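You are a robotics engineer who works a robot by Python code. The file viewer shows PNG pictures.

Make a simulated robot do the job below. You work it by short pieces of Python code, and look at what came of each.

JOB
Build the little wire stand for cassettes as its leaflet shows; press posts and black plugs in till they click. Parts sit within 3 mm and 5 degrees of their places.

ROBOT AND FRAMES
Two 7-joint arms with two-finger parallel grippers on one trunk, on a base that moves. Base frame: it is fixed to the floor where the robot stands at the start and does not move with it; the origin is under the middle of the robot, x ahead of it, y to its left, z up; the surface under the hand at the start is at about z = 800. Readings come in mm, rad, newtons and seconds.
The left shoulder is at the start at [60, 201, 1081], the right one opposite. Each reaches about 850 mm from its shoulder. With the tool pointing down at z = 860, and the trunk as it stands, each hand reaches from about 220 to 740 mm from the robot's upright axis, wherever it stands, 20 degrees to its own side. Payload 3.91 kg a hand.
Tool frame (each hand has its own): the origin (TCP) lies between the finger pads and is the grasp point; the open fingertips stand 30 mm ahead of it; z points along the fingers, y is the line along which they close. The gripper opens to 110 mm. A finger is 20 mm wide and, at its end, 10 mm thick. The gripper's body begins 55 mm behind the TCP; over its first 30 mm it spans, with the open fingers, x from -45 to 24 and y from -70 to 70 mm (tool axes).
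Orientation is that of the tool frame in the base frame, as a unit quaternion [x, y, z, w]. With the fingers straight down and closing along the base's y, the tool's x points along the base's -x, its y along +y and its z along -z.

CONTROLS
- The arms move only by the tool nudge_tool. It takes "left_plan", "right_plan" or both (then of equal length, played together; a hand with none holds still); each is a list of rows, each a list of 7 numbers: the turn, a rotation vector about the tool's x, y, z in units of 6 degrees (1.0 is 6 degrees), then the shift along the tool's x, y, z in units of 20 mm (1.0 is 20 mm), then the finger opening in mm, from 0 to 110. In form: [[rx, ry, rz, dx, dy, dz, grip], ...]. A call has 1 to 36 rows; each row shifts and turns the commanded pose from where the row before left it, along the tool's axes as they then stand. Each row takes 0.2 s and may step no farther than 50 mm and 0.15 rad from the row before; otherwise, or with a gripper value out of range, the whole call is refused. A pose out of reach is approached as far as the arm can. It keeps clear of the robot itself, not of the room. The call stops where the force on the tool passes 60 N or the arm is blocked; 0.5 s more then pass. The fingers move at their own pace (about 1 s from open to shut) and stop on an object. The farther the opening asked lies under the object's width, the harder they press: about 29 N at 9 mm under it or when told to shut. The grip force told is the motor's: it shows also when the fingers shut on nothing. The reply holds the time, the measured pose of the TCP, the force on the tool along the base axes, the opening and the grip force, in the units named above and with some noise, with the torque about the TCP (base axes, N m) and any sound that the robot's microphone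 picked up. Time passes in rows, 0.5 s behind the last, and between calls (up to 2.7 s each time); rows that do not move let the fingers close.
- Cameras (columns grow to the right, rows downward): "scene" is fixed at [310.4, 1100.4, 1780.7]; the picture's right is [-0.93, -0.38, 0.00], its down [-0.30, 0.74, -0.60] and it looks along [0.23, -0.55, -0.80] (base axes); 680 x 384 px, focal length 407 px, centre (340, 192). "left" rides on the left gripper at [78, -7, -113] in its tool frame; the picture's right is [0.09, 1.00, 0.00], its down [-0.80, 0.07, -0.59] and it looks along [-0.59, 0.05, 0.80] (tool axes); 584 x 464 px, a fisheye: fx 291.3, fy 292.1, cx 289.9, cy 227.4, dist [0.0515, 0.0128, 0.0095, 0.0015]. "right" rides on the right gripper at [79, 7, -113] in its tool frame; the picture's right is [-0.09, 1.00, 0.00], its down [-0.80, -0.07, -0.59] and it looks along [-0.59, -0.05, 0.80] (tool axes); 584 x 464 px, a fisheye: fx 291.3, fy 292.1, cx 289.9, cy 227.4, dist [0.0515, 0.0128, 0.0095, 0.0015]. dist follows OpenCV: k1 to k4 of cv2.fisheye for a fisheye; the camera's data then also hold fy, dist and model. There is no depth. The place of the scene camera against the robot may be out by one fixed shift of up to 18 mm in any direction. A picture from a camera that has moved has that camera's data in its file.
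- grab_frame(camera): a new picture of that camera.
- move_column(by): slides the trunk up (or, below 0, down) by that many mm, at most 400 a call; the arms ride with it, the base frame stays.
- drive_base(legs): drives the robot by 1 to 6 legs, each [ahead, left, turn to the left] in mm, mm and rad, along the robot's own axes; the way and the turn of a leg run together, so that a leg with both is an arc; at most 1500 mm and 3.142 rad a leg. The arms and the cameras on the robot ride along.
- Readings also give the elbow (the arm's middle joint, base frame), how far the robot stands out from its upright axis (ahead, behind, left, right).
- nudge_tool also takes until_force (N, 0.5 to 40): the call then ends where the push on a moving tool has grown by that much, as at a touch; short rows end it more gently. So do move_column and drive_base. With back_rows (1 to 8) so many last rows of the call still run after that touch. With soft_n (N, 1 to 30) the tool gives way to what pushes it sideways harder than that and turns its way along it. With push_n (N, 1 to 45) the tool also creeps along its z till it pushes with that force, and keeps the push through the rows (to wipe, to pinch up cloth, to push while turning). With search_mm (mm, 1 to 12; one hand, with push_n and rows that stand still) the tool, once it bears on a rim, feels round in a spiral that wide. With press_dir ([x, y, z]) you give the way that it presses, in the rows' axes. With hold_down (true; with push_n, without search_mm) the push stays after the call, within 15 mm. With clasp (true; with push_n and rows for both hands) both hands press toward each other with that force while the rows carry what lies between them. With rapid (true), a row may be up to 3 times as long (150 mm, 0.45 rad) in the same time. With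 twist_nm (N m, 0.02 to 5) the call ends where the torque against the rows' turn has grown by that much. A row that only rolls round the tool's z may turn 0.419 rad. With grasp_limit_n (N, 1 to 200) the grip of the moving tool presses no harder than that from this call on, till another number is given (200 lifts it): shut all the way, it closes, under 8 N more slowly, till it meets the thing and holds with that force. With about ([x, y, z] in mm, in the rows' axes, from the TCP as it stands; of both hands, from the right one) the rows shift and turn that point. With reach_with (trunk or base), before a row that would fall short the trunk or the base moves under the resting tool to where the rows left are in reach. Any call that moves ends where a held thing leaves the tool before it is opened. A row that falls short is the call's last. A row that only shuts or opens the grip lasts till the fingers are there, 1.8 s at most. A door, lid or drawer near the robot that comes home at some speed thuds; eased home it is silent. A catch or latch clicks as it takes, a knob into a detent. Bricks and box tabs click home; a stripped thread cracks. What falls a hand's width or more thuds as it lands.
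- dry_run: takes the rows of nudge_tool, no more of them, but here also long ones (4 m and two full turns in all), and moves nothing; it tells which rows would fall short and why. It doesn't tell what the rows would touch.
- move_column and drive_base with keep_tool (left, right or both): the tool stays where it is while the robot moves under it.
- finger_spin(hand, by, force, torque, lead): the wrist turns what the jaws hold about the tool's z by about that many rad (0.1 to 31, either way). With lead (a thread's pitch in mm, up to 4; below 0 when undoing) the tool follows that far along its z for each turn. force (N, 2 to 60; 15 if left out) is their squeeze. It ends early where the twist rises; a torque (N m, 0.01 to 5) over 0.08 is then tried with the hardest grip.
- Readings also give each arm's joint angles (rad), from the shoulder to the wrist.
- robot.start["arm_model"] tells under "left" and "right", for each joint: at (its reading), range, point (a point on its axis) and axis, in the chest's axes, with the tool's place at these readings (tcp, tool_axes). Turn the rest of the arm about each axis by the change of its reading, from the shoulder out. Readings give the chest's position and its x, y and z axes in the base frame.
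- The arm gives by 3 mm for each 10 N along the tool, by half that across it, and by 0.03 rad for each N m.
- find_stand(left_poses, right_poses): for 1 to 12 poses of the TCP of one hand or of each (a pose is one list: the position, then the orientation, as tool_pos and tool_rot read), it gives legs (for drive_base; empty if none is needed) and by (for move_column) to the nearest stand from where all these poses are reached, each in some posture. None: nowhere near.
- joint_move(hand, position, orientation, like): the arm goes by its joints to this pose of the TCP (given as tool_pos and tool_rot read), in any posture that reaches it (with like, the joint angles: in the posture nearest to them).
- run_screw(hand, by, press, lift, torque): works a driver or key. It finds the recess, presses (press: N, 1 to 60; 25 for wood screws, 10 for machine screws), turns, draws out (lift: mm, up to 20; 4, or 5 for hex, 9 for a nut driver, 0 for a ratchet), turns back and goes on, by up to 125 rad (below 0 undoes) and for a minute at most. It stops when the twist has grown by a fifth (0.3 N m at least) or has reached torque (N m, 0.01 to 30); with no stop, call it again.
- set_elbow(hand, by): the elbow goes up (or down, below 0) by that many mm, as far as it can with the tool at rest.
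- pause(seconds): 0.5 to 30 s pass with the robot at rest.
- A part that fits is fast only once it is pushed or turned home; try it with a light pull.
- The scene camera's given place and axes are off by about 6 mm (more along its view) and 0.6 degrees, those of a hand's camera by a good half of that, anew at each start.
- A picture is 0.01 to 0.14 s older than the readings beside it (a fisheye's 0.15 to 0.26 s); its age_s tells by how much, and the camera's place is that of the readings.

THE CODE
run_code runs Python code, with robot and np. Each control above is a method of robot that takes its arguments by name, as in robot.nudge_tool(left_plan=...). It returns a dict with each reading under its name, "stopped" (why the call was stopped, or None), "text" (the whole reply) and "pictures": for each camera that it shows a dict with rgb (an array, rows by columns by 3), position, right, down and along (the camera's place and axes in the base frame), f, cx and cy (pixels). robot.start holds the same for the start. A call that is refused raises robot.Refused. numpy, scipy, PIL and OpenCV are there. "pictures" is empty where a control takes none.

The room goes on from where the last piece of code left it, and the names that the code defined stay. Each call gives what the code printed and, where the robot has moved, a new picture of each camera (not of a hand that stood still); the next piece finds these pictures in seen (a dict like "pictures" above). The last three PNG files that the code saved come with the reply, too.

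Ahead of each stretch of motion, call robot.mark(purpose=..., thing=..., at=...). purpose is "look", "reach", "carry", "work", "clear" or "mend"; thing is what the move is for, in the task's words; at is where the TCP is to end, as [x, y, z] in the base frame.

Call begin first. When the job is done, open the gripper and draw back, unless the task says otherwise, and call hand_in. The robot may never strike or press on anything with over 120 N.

Request:
begin()

```text
The code runs in /workdir/runs/start0.
time_s: 0.0
left_tool_pos: [297.6, 332.4, 1158.7]
left_tool_rot: [0.0, 1.0, 0.0, 0.0]
left_wrist_force: [0.4, 0.9, 0.4]
left_wrist_torque: [-0.02, -0.01, -0.02]
left_width: 110.0
left_finger_force: 0.1
left_joint angles: [0.442, -0.229, 0.267, 1.852, -0.286, 1.452, -0.154]
left_elbow: [-7.3, 281.4, 1403.4]
right_tool_pos: [377.1, 2.6, 1094.0]
right_tool_rot: [0.0, 1.0, 0.0, -0.002]
right_wrist_force: [-0.1, 0.5, -0.4]
right_wrist_torque: [0.0, 0.0, 0.01]
right_width: 109.8
right_finger_force: 0.1
right_joint angles: [-0.752, 0.461, -0.068, 1.677, -0.251, 1.241, 0.798]
right_elbow: [172.3, -211.0, 1400.7]
trunk travel left (down, up): [-525.0, 65.0]
robot x, y, heading: [0.4, 2.5, 0.004]
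stands out: [430.0, 287.0, 402.0, 298.0]
chest position: [1.2, 1.0, 1080.3]
chest axes: [[1.0, 0.0, -0.0011], [0.0, 1.0, -0.0007], [0.0011, 0.0007, 1.0]]
at 0 s; pictures: scene, right, left
```

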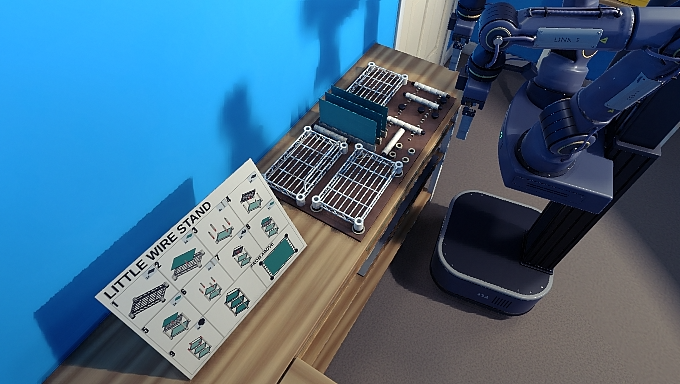

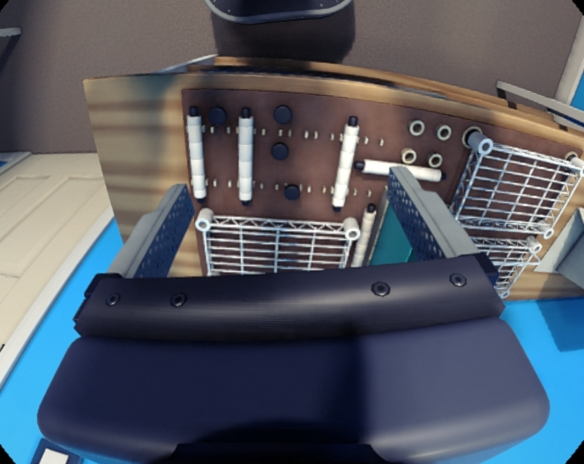

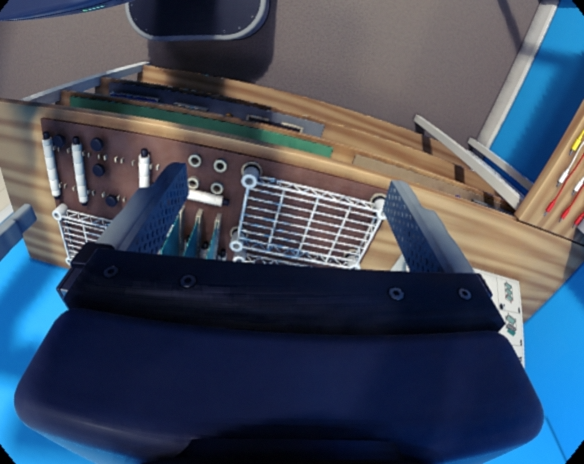

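```python
from PIL import Image
import cv2, os
print(robot.start.keys())
P=robot.start['pictures']
for k,v in P.items():
    print(k,{a:(b if a!='rgb' else b.shape) for a,b in v.items()})
def crop(img,x0,y0,x1,y1,s,name):
    im=Image.fromarray(img[y0:y1,x0:x1]).resize((int((x1-x0)*s),int((y1-y0)*s)),Image.LANCZOS); im.save(name)
sc=P['scene']['rgb']
crop(sc,85,150,315,384,5,'a.png')
crop(sc,250,50,470,250,5,'b.png')
print(robot.start['arm_model'])
```

```text
dict_keys(['stopped', 'text', 'time_s', 'left_tool_pos', 'left_tool_rot', 'left_wrist_force', 'left_wrist_torque', 'left_width', 'left_finger_force', 'left_joint angles', 'left_elbow', 'right_tool_pos', 'right_tool_rot', 'right_wrist_force', 'right_wrist_torque', 'right_width', 'right_finger_force', 'right_joint angles', 'right_elbow', 'trunk travel left (down, up)', 'robot x, y, heading', 'stands out', 'chest position', 'chest axes', 'pictures', 'arm_model'])
scene {'position': array([ 310.4, 1100.4, 1780.7]), 'right': array([-0.9252, -0.3796,  0.    ]), 'down': array([-0.3046,  0.7426, -0.5965]), 'along': array([ 0.2264, -0.5518, -0.8026]), 'f': 407.4, 'cx': 340.0, 'cy': 192.0, 'age_s': 0.029, 'rgb': (384, 680, 3)}
right {'position': array([ 297. ,   10.3, 1206.9]), 'right': array([ 0.0882,  0.9961, -0.0012]), 'down': array([ 0.8019, -0.0703,  0.5934]), 'along': array([ 0.591 , -0.0533, -0.8049]), 'f': 291.3, 'cx': 289.9, 'cy': 227.4, 'fy': 292.1, 'dist': array([0.0515, 0.0128, 0.0095, 0.0015]), 'model': 'fisheye', 'age_s': 0.172, 'rgb': (464, 584, 3)}
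left {'position': array([ 220. ,  325.7, 1273. ]), 'right': array([-8.88e-02,  9.96e-01, -7.00e-04]), 'down': array([0.8016, 0.0719, 0.5935]), 'along': array([ 0.5912,  0.0521, -0.8048]), 'f': 291.3, 'cx': 289.9, 'cy': 227.4, 'fy': 292.1, 'dist': array([0.0515, 0.0128, 0.0095, 0.0015]), 'model': 'fisheye', 'age_s': 0.237, 'rgb': (464, 584, 3)}
{'left': {'at': [0.44209, -0.22899, 0.26686, 1.8511, -0.28641, 1.45211, -0.15446], 'range': [[-2.25147, 2.25147], [-1.46608, 2.05949], [-2.56563, 2.56563], [0.03491, 2.6529], [-2.86234, 2.86234], [-2.00713, 2.00713], [-3.00197, 3.00197]], 'point': [[59.0, 145.6, -150.8], [58.9, 200.7, 0.4], [37.9, 225.2, 96.6], [-10.8, 282.5, 320.9], [87.1, 297.7, 309.2], [295.3, 330.2, 284.3], [295.4, 330.2, 214.3]], 'axis': [[-0.001, 0.3423, 0.9396], [-0.4275, 0.8493, -0.3098], [0.2062, -0.242, -0.9481], [-0.1804, 0.9429, -0.28], [-0.9813, -0.1529, 0.1174], [-0.1539, 0.9881, 0.0006], [-0.0009, -0.0007, 1.0]], 'slides': [False, False, False, False, False, False, False], 'tcp': [295.5, 330.3, 79.3], 'tool_axes': [[-1.0, -0.0001, -0.0009], [-0.0001, 1.0, 0.0007], [0.0009, 0.0007, -1.0]]}, 'right': {'at': [-0.75276, 0.46129, -0.06877, 1.67674, -0.25115, 1.2411, 0.79762], 'range': [[-2.25147, 2.25147], [-1.46608, 2.05949], [-2.56563, 2.56563], [0.03491, 2.6529], [-2.86234, 2.86234], [-2.00713, 2.00713], [-3.00197, 3.00197]], 'point': [[59.0, -146.8, -151.0], [58.9, -202.1, 0.1], [91.7, -204.4, 96.1], [168.3, -209.5, 319.9], [234.3, -141.9, 287.7], [374.5, 1.9, 219.2], [374.6, 1.9, 149.2]], 'axis': [[0.001, 0.3435, -0.9392], [-0.6839, 0.6854, 0.25], [0.3239, -0.0218, 0.9459], [-0.6374, 0.7337, 0.2352], [0.661, 0.6776, -0.3225], [-0.7159, 0.6982, -0.0001], [0.001, 0.0009, -1.0]], 'slides': [False, False, False, False, False, False, False], 'tcp': [374.8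, 2.1, 14.2], 'tool_axes': [[-1.0, -0.0002, -0.001], [-0.0002, 1.0, 0.0009], [0.001, 0.0009, -1.0]]}}
at 0 s; pictures: a.png, b.png
```

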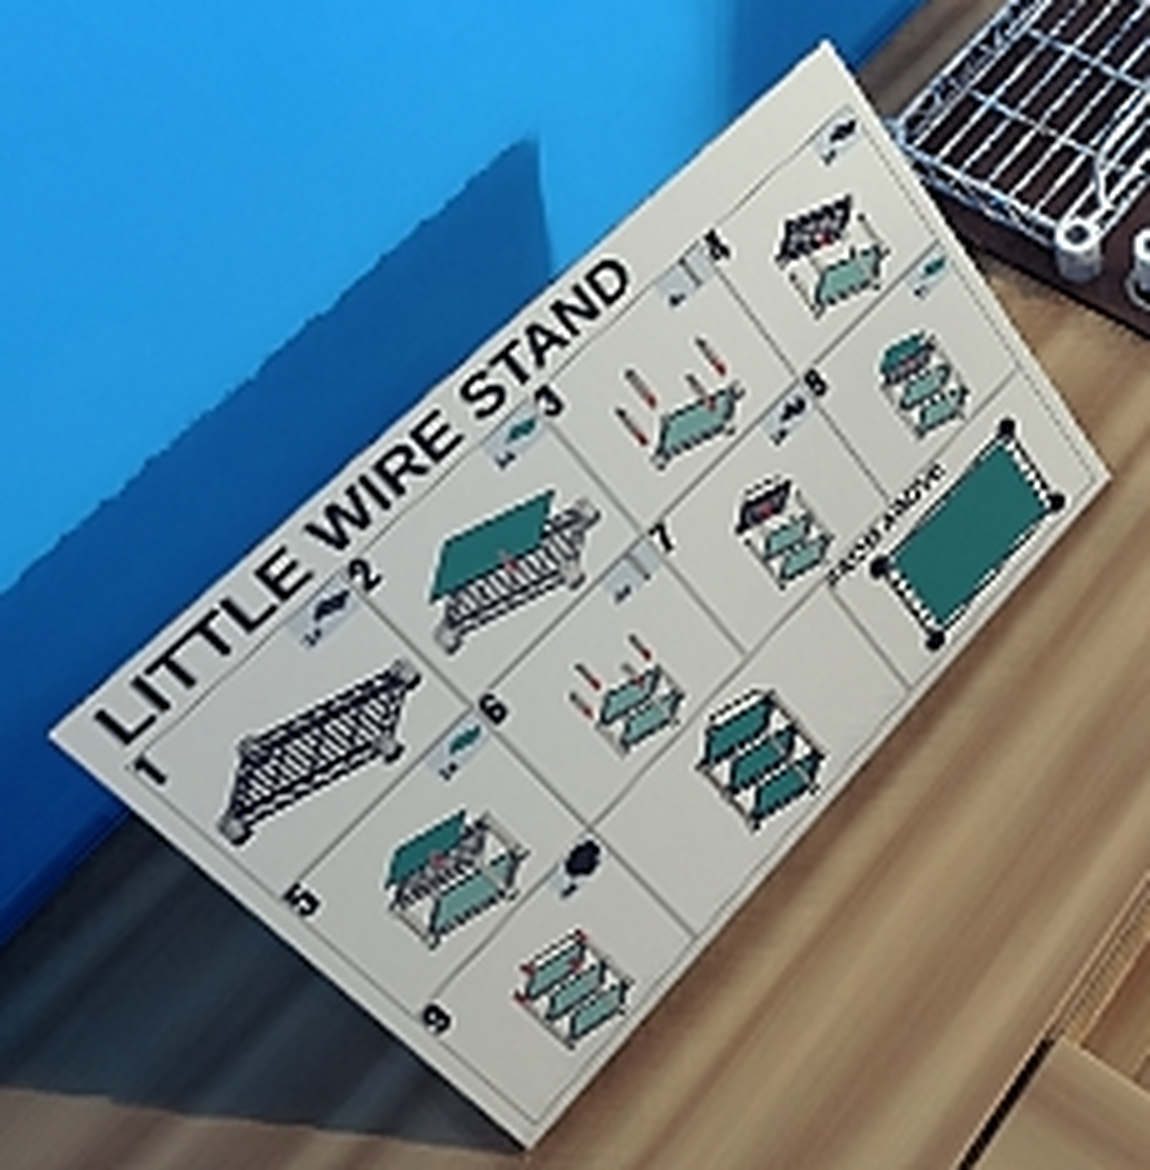

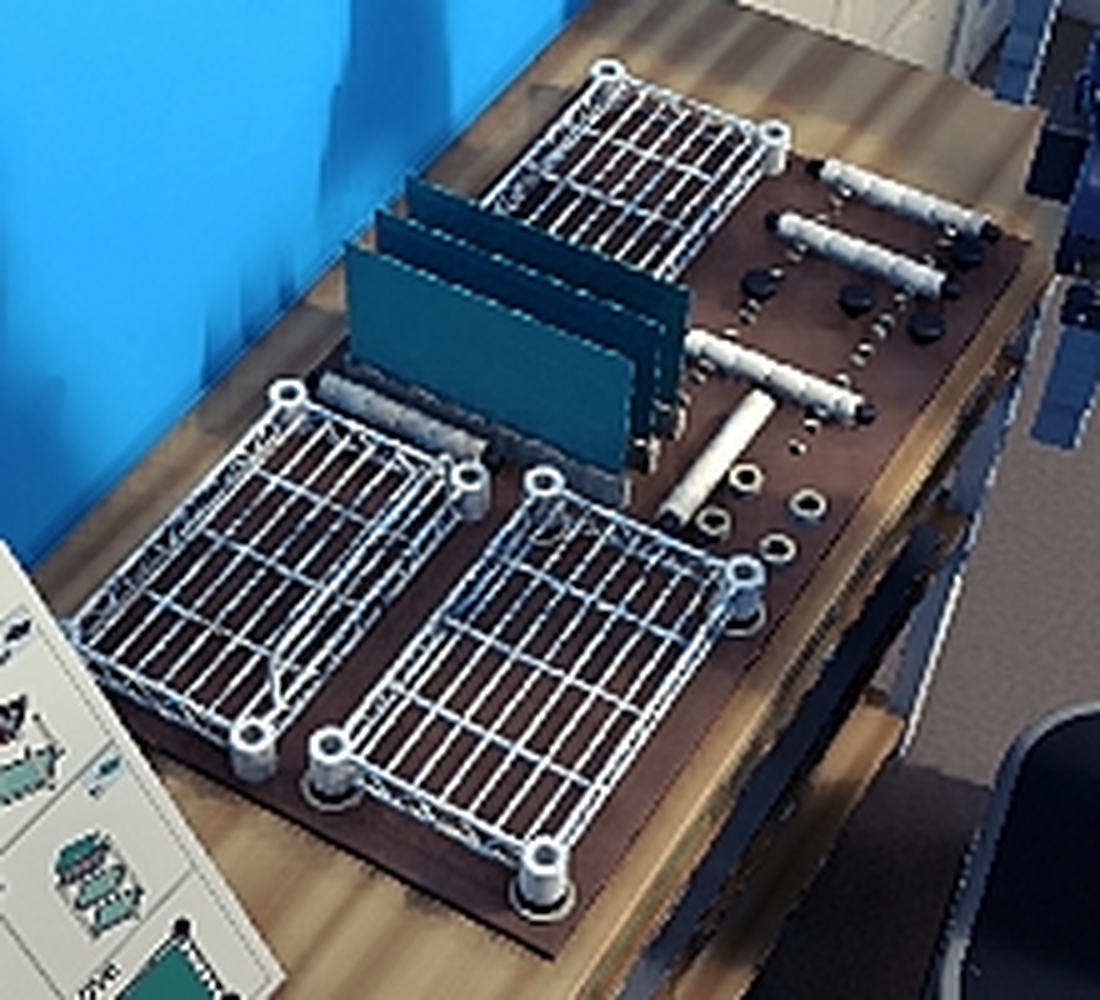

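```python
def avg(cam,n=8):
    fs=[robot.grab_frame(camera=cam) for i in range(n)]
    ps=[f['pictures'][cam] for f in fs]
    p=dict(ps[-1]); p['rgb']=np.clip(np.mean([q['rgb'].astype(float) for q in ps],0),0,255).astype(np.uint8)
    return p
S0=avg('scene',12); R0=avg('right'); L0=avg('left')
crop(R0['rgb'],160,70,584,310,3.5,'a.png')
crop(L0['rgb'],20,100,420,290,3.5,'b.png')
# rectify leaflet
src=np.float32([[95,297],[250,158],[307,245],[190,379.5]])
dst=np.float32([[0,0],[1500,0],[1500,1060],[0,1060]])
H=cv2.getPerspectiveTransform(src,dst)
Image.fromarray(cv2.warpPerspective(S0['rgb'],H,(1500,1060),flags=cv2.INTER_LANCZOS4)).save('c.png')
```

```text
at 0 s; pictures: a.png, b.png, c.png
```

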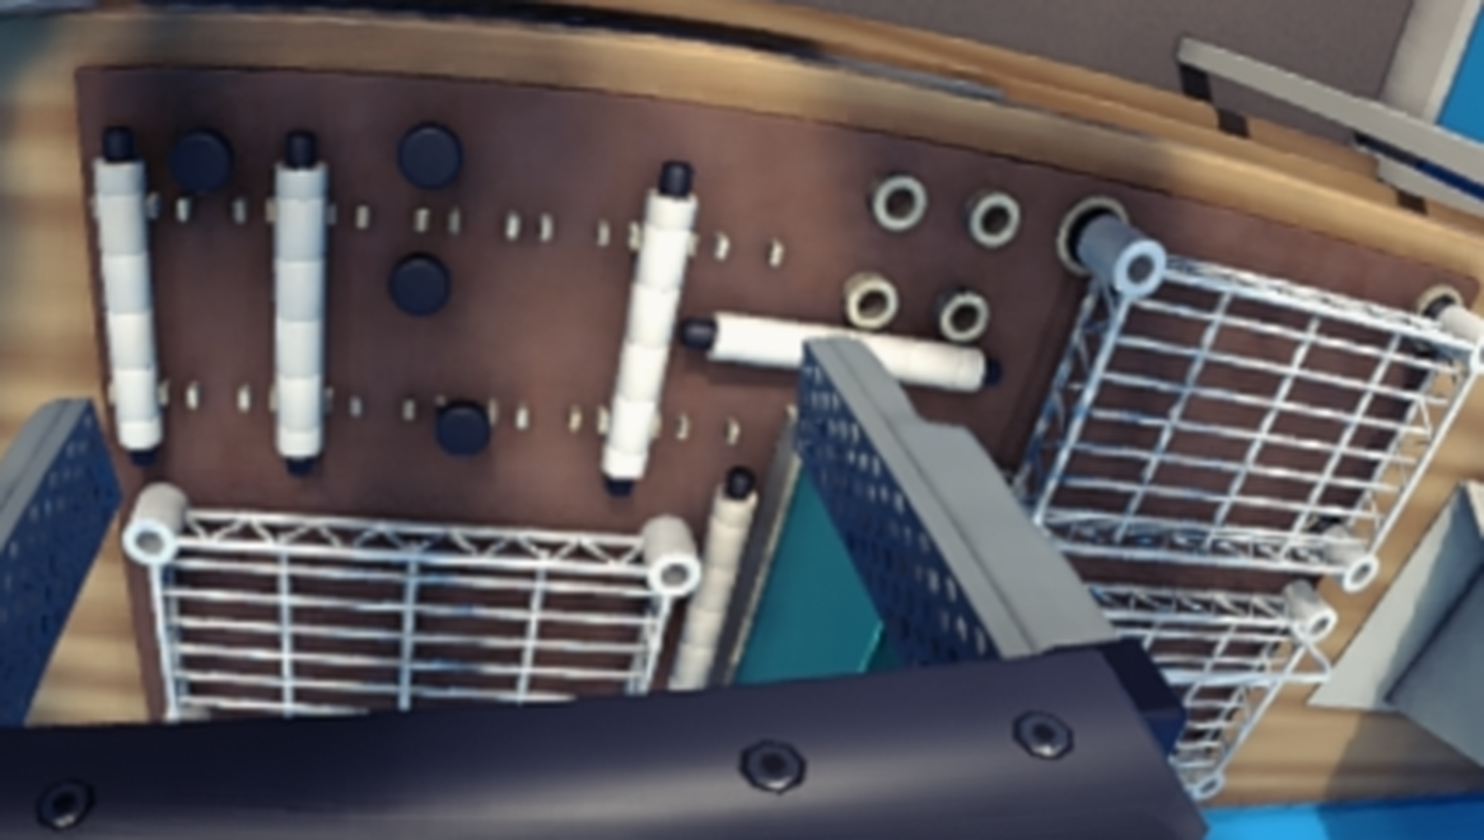

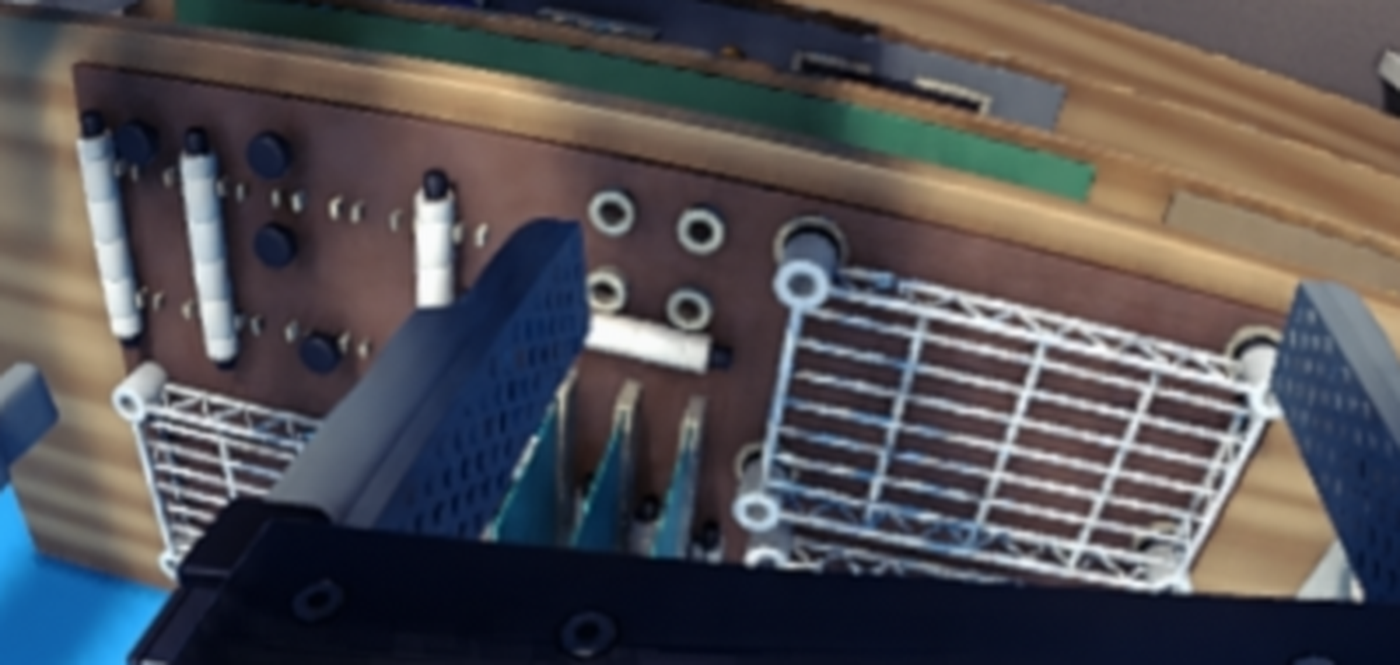

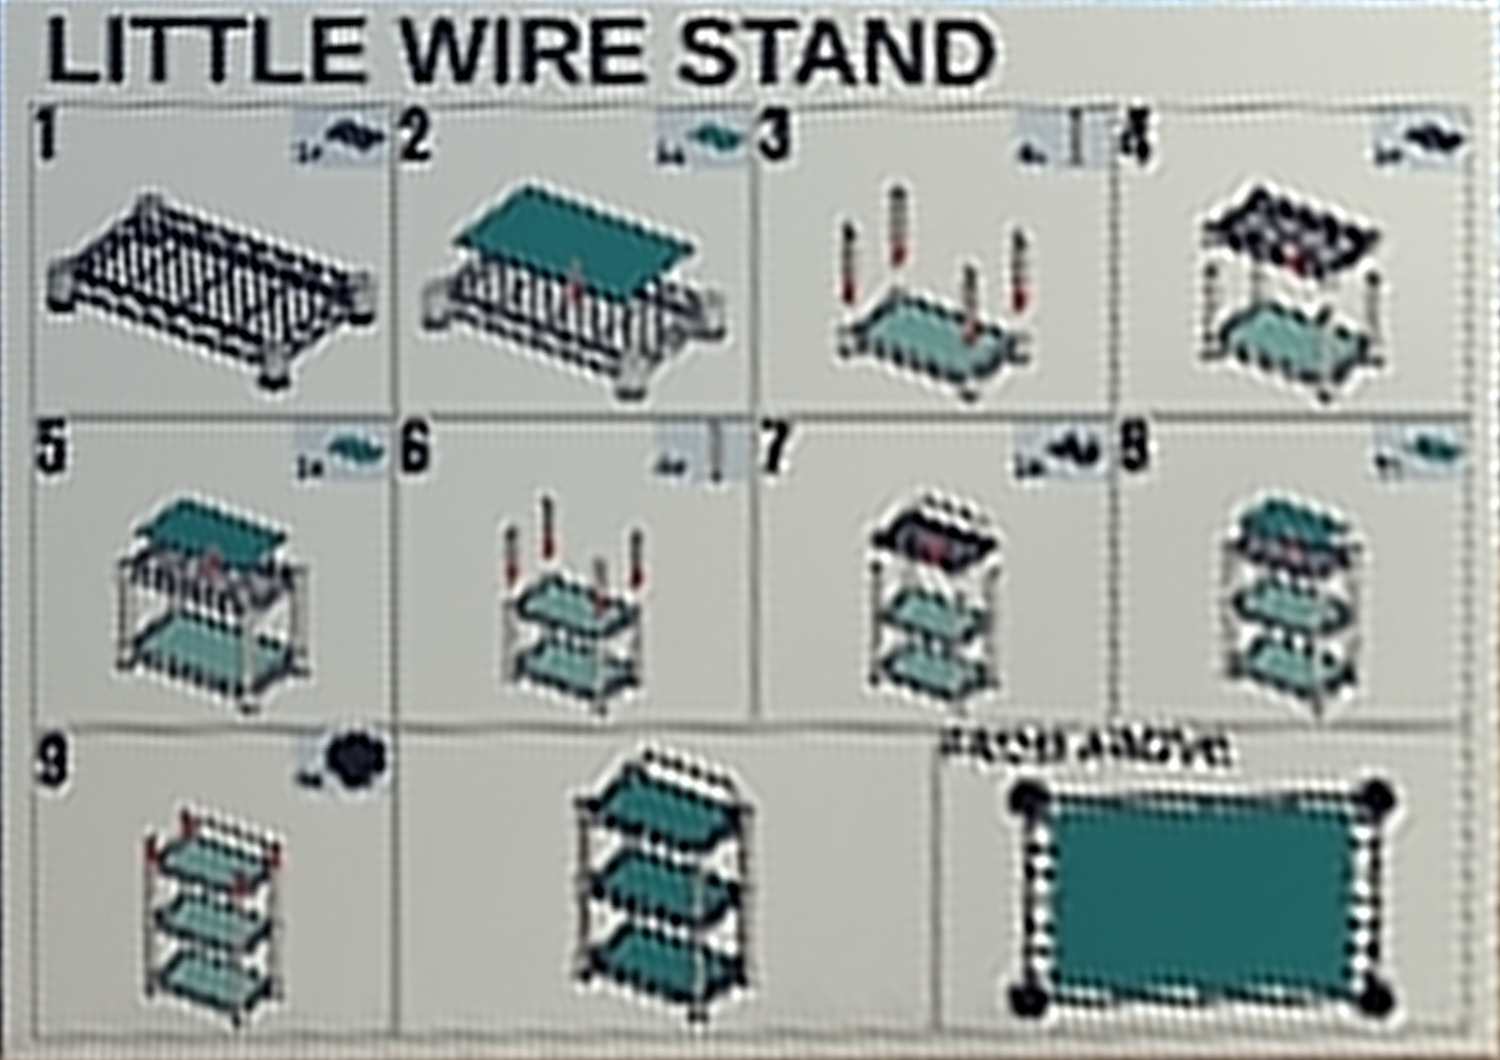

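```python
from scipy.spatial.transform import Rotation as Rot
def axes(p):
    M=np.array([p['right'],p['down'],p['along']],float)
    u,s,vt=np.linalg.svd(M); return u@vt
def proj(p,X):
    X=np.asarray(X,float); c=(X-p['position'])@axes(p).T
    if p.get('model')=='fisheye':
        r=np.hypot(c[...,0],c[...,1]); th=np.arctan2(r,c[...,2]); k=p['dist']
        td=th*(1+k[0]*th**2+k[1]*th**4+k[2]*th**6+k[3]*th**8); s=td/np.maximum(r,1e-9)
        return np.stack([p['cx']+p['f']*s*c[...,0],p['cy']+p['fy']*s*c[...,1]],-1)
    return np.stack([p['cx']+p['f']*c[...,0]/c[...,2],p['cy']+p['f']*c[...,1]/c[...,2]],-1)
def ray(p,uv):
    u,v=uv
    if p.get('model')=='fisheye':
        a=(u-p['cx'])/p['f']; b=(v-p['cy'])/p['fy']; td=np.hypot(a,b); th=td; k=p['dist']
        for i in range(30): th=td/(1+k[0]*th**2+k[1]*th**4+k[2]*th**6+k[3]*th**8)
        c=np.array([a/max(td,1e-9)*np.sin(th),b/max(td,1e-9)*np.sin(th),np.cos(th)])
    else:
        c=np.array([(u-p['cx'])/p['f'],(v-p['cy'])/p['f'],1]); c/=np.linalg.norm(c)
    return c@axes(p)
def onz(p,uv,z):
    d=ray(p,uv); return p['position']+d*(z-p['position'][2])/d[2]
def tri(obs):
    A=np.zeros((3,3)); b=np.zeros(3)
    for p,uv in obs:
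        d=ray(p,uv); M=np.eye(3)-np.outer(d,d); A+=M; b+=M@p['position']
    X=np.linalg.solve(A,b)
    return X,[np.round(proj(p,X)-uv,1) for p,uv in obs]
from PIL import ImageDraw
def ortho(p,z,xr,yr,s,name=None,grid=50,pts=()):
    # picture: up = +x, left = +y
    xs=xr[1]-(np.arange(int((xr[1]-xr[0])*s))+.5)/s; ys=yr[1]-(np.arange(int((yr[1]-yr[0])*s))+.5)/s
    X,Y=np.meshgrid(xs,ys,indexing='ij'); uv=proj(p,np.stack([X,Y,np.full_like(X,z)],-1)).astype(np.float32)
    im=cv2.remap(p['rgb'],uv[...,0],uv[...,1],cv2.INTER_CUBIC)
    I=Image.fromarray(im); d=ImageDraw.Draw(I,'RGBA')
    if grid:
        for x in range(int(np.ceil(xr[0]/grid))*grid,int(xr[1])+1,grid):
            d.line([(0,(xr[1]-x)*s),(I.width,(xr[1]-x)*s)],fill=(255,255,0,70)); d.text((2,(xr[1]-x)*s),str(x),fill=(255,255,0,255))
        for y in range(int(np.ceil(yr[0]/grid))*grid,int(yr[1])+1,grid):
            d.line([((yr[1]-y)*s,0),((yr[1]-y)*s,I.height)],fill=(255,255,0,70)); d.text(((yr[1]-y)*s+2,2),str(y),fill=(255,255,0,255))
    for q in pts:
        u,v=(yr[1]-q[1])*s,(xr[1]-q[0])*s; d.line([(u-6,v),(u+6,v)],fill=(255,0,0,255)); d.line([(u,v-6),(u,v+6)],fill=(255,0,0,255))
    if name: I.save(name)
    return I
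def rp(x,y): return (160+x/3.5-.5,70+y/3.5-.5)
def lp(x,y): return (20+x/3.5-.5,100+y/3.5-.5)
def sp(x,y): return (250+x/5-.5,50+y/5-.5)
for n,o in dict(
 ring1=[(R0,rp(899,202)),(L0,lp(611,212)),(S0,sp(807,504))],
 ring2=[(R0,rp(994,219)),(L0,lp(701,231)),(S0,sp(777,548))],
 ring4=[(R0,rp(963,315)),(L0,lp(689,309)),(S0,sp(712,521))],
 b_nr=[(R0,rp(1139,267)),(L0,lp(801,284)),(S0,sp(745,574))],
 b_fl=[(R0,rp(1358,573)),(S0,sp(329,745))],
 b_fr=[(L0,lp(755,510)),(S0,sp(543,481))],
 b_nl=[(L0,lp(1268,400)),(S0,sp(545,854))],
 m_nr=[(R0,rp(150,540)),(L0,lp(130,401)),(S0,sp(773,133))],
 plug1=[(R0,rp(200,160)),(L0,lp(133,143)),(S0,sp(966,248))],
 plug2=[(R0,rp(430,155)),(L0,lp(268,154)),(S0,sp(926,324))],
 plug3=[(R0,rp(419,285)),(L0,lp(274,244)),(S0,sp(856,296))],
 plug4=[(R0,rp(462,428)),(L0,lp(319,352)),(S0,sp(759,284))],
 corner=[(R0,rp(76,69)),(L0,lp(74,64)),(S0,sp(1033,242))],
 t_nl=[(R0,rp(1314,621)),(S0,sp(253,733))],
).items():
    X,e=tri(o); print(n,X.round(1),e, tri(o[:2])[0].round(1))
ortho(S0,805,(300,800),(-180,620),1.8,'a.png'); ortho(R0,805,(300,800),(-180,620),1.8,'b.png'); ortho(L0,805,(300,800),(-180,620),1.8,'c.png')
```

```text
ring1 [432.1 181.  803.7] [array([-3. ,  3.1]), array([4.3, 0.2]), array([ 2.1, -0.6])] [423.1 178.4 820.4]
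ring2 [439.4 226.9 804.9] [array([-2.7,  3. ]), array([3.6, 0.1]), array([ 1.9, -0.4])] [431.2 223.4 819.4]
ring4 [485.4 219.2 803.6] [array([-2.8,  2.8]), array([ 3.9, -0.1]), array([ 1.8, -0.5])] [475.2 215.6 819.4]
b_nr [448.  282.8 837.8] [array([-3.1,  2.6]), array([ 4.2, -0.2]), array([ 1.7, -0.8])] [439.7 277.3 852.3]
b_fl [628.7 504.  841.4] [array([-0.3,  1.3]), array([0.7, 0.7])] [628.7 504.  841.4]
b_fr [597.9 250.6 827.8] [array([ 0.8, -1.2]), array([-0.3, -0.8])] [597.9 250.6 827.8]
b_nl [493.8 520.9 836.1] [array([ 0.2, -0.4]), array([-0.2, -0.2])] [493.8 520.9 836.1]
m_nr [ 565.6 -167.1  813.5] [array([-1.7,  0.3]), array([ 4. , -0.4]), array([ 1. , -1.5])] [ 548.5 -152.9  838.4]
plug1 [ 395.3 -106.2  802.4] [array([-2. ,  4.1]), array([ 4.7, -0. ]), array([ 2.4, -0.8])] [384.9 -95.  827.3]
plug2 [402.6 -13.2 805. ] [array([-2.3,  3.5]), array([4.3, 0.2]), array([ 2.2, -0.7])] [393.8  -8.5 824.6]
plug3 [456.9 -23.7 803.9] [array([-2.4,  2.5]), array([4.3, 0.1]), array([ 1.8, -0.8])] [445.7 -18.1 824.6]
plug4 [526.3 -11.6 803.4] [array([-2.3,  1.6]), array([ 4.3, -0.4]), array([ 1.3, -1.2])] [513.   -6.7 824.6]
corner [ 353.  -156.4  782.2] [array([-1.2,  4.1]), array([ 4.1, -0.1]), array([ 2.4, -0.8])] [ 345.2 -143.8  806.1]
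t_nl [677.2 504.4 827.5] [array([-0.4,  1.5]), array([0.8, 0.8])] [677.2 504.4 827.5]
at 0 s; pictures: a.png, b.png, c.png
```

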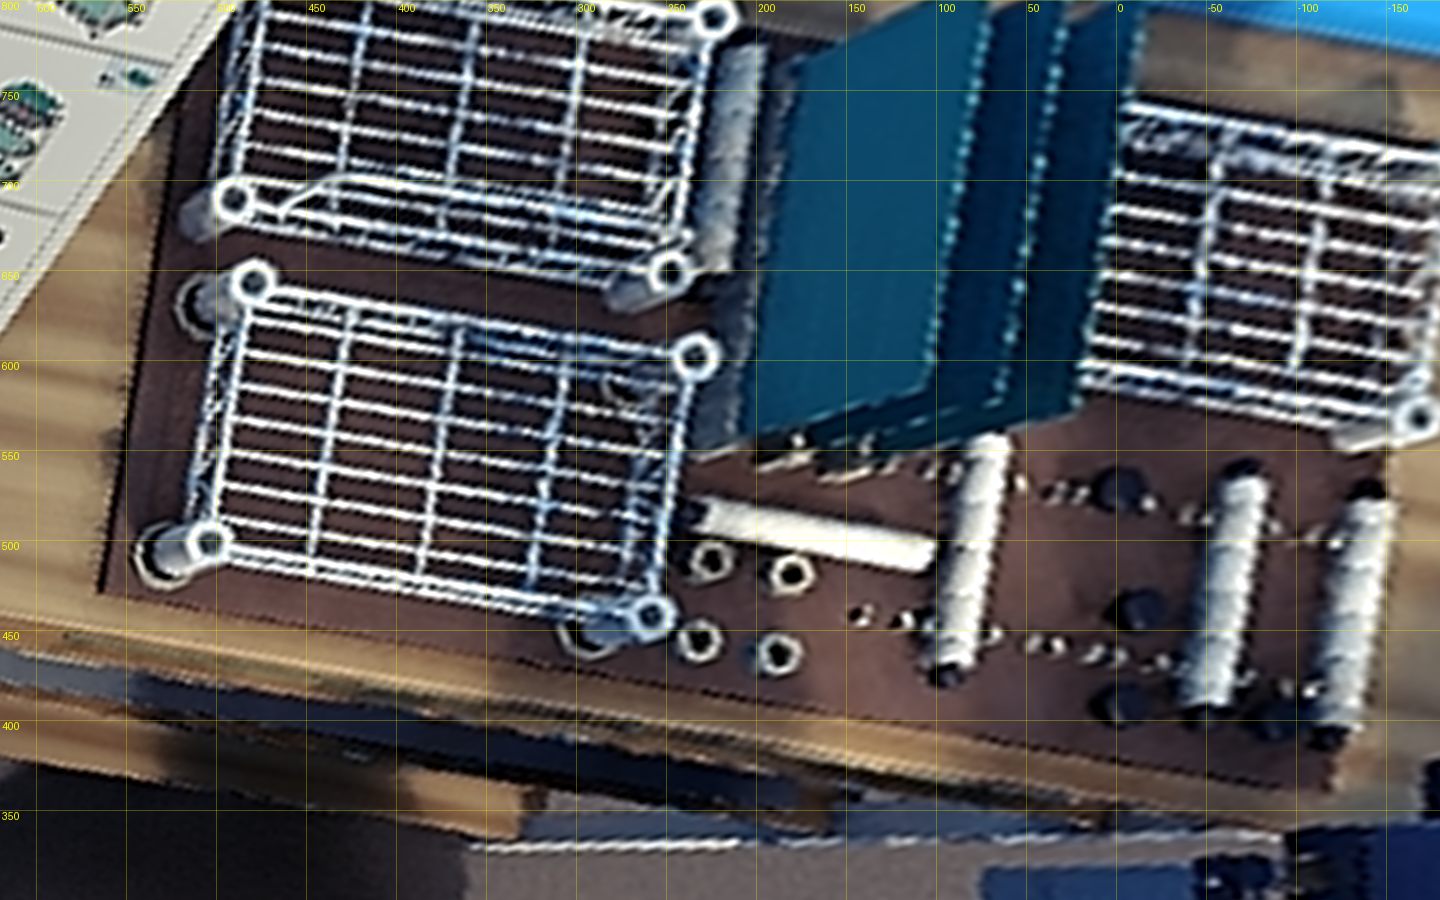

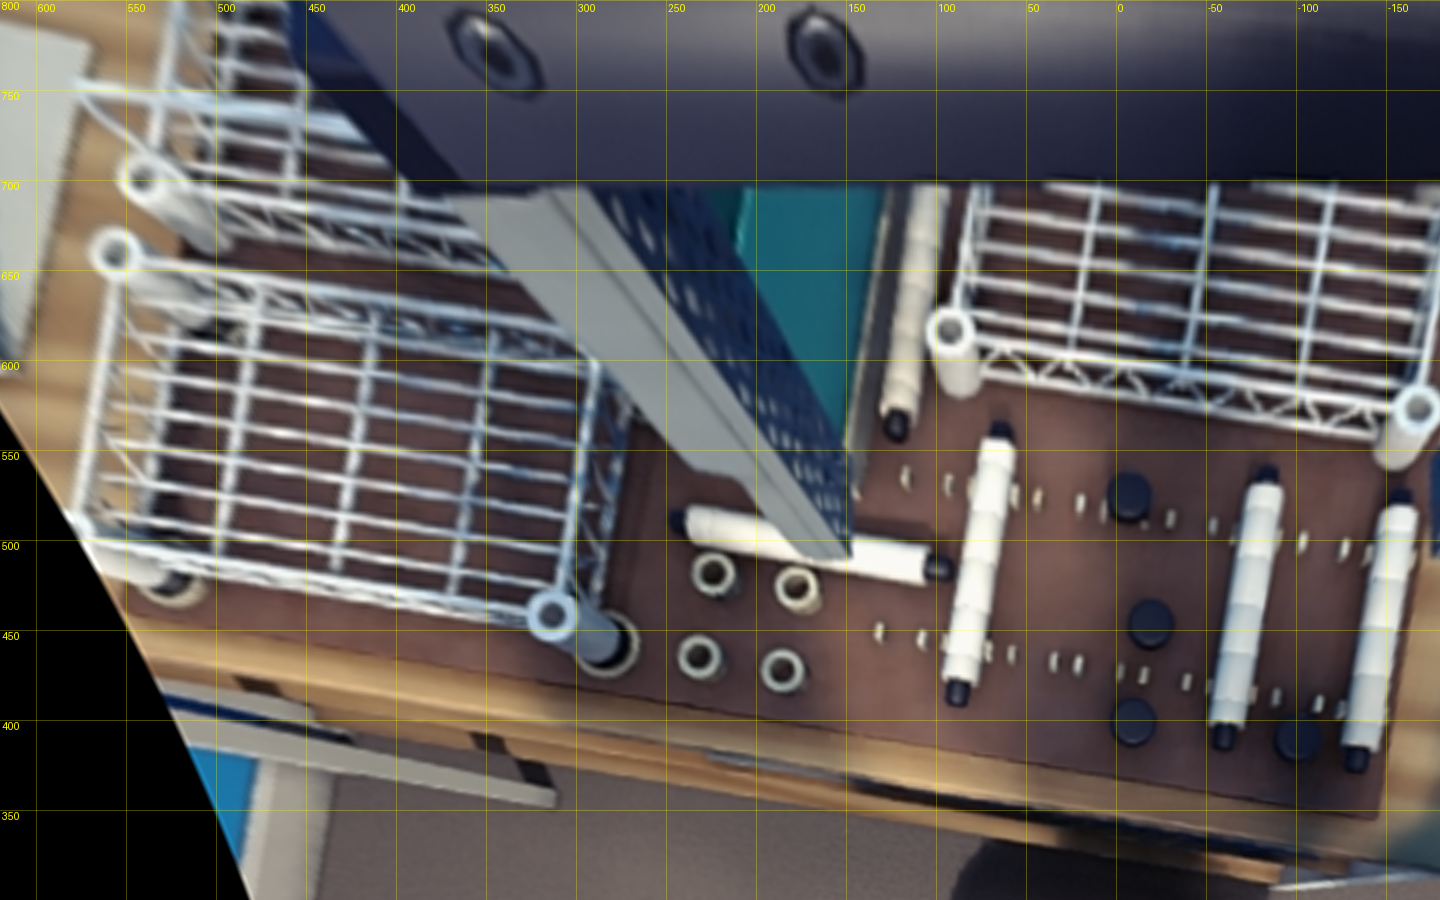

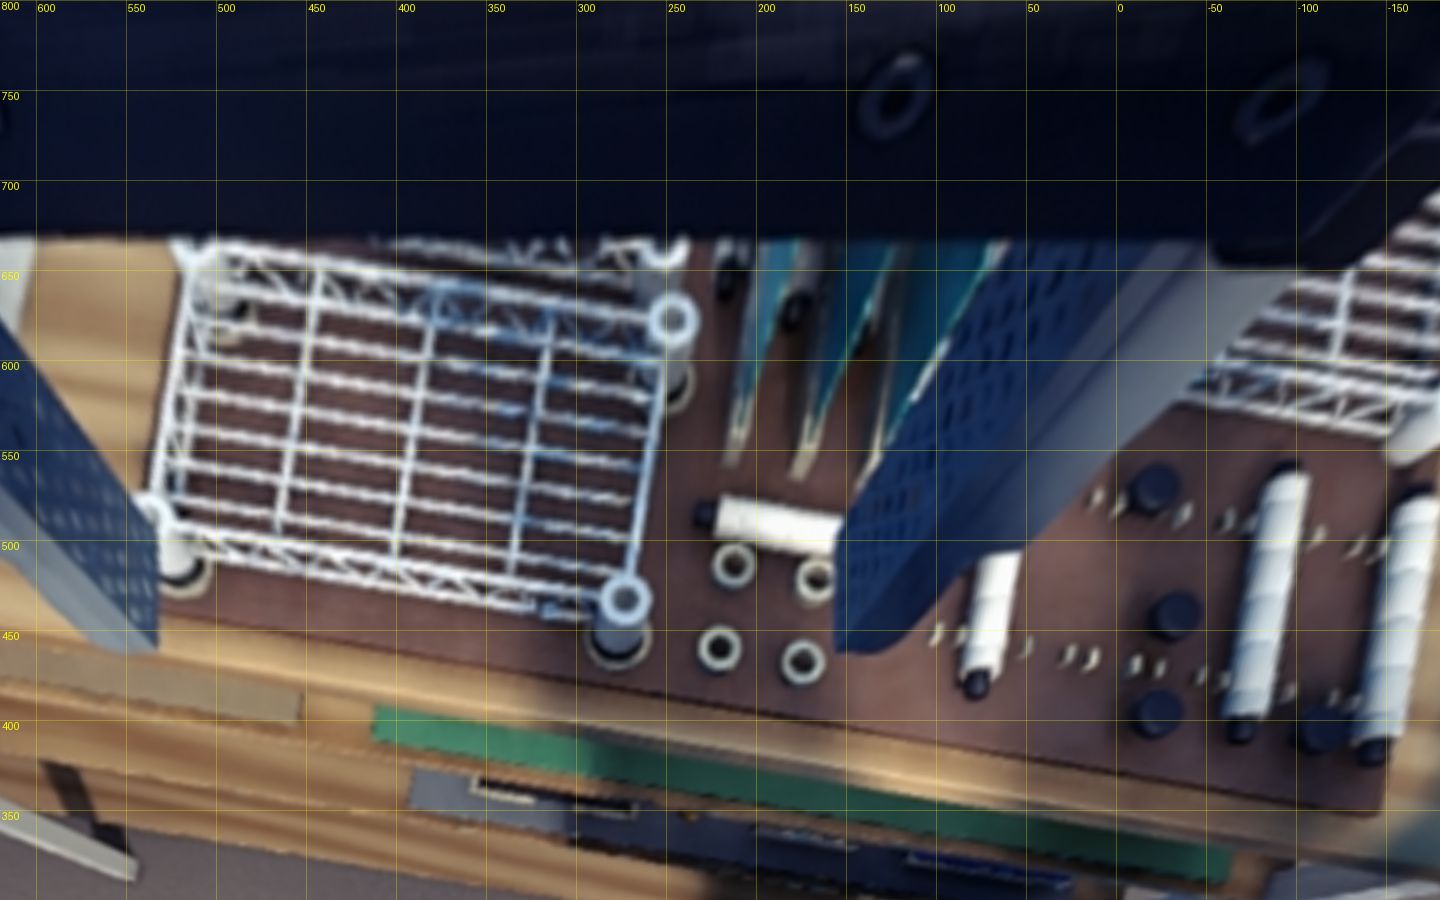

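```python
crop(S0['rgb'],330,0,680,330,4,'a.png')
crop(R0['rgb'],0,0,584,300,2.5,'b.png')
crop(S0['rgb'],255,105,405,215,9,'c.png')
```

```text
at 0 s; pictures: a.png, b.png, c.png
```

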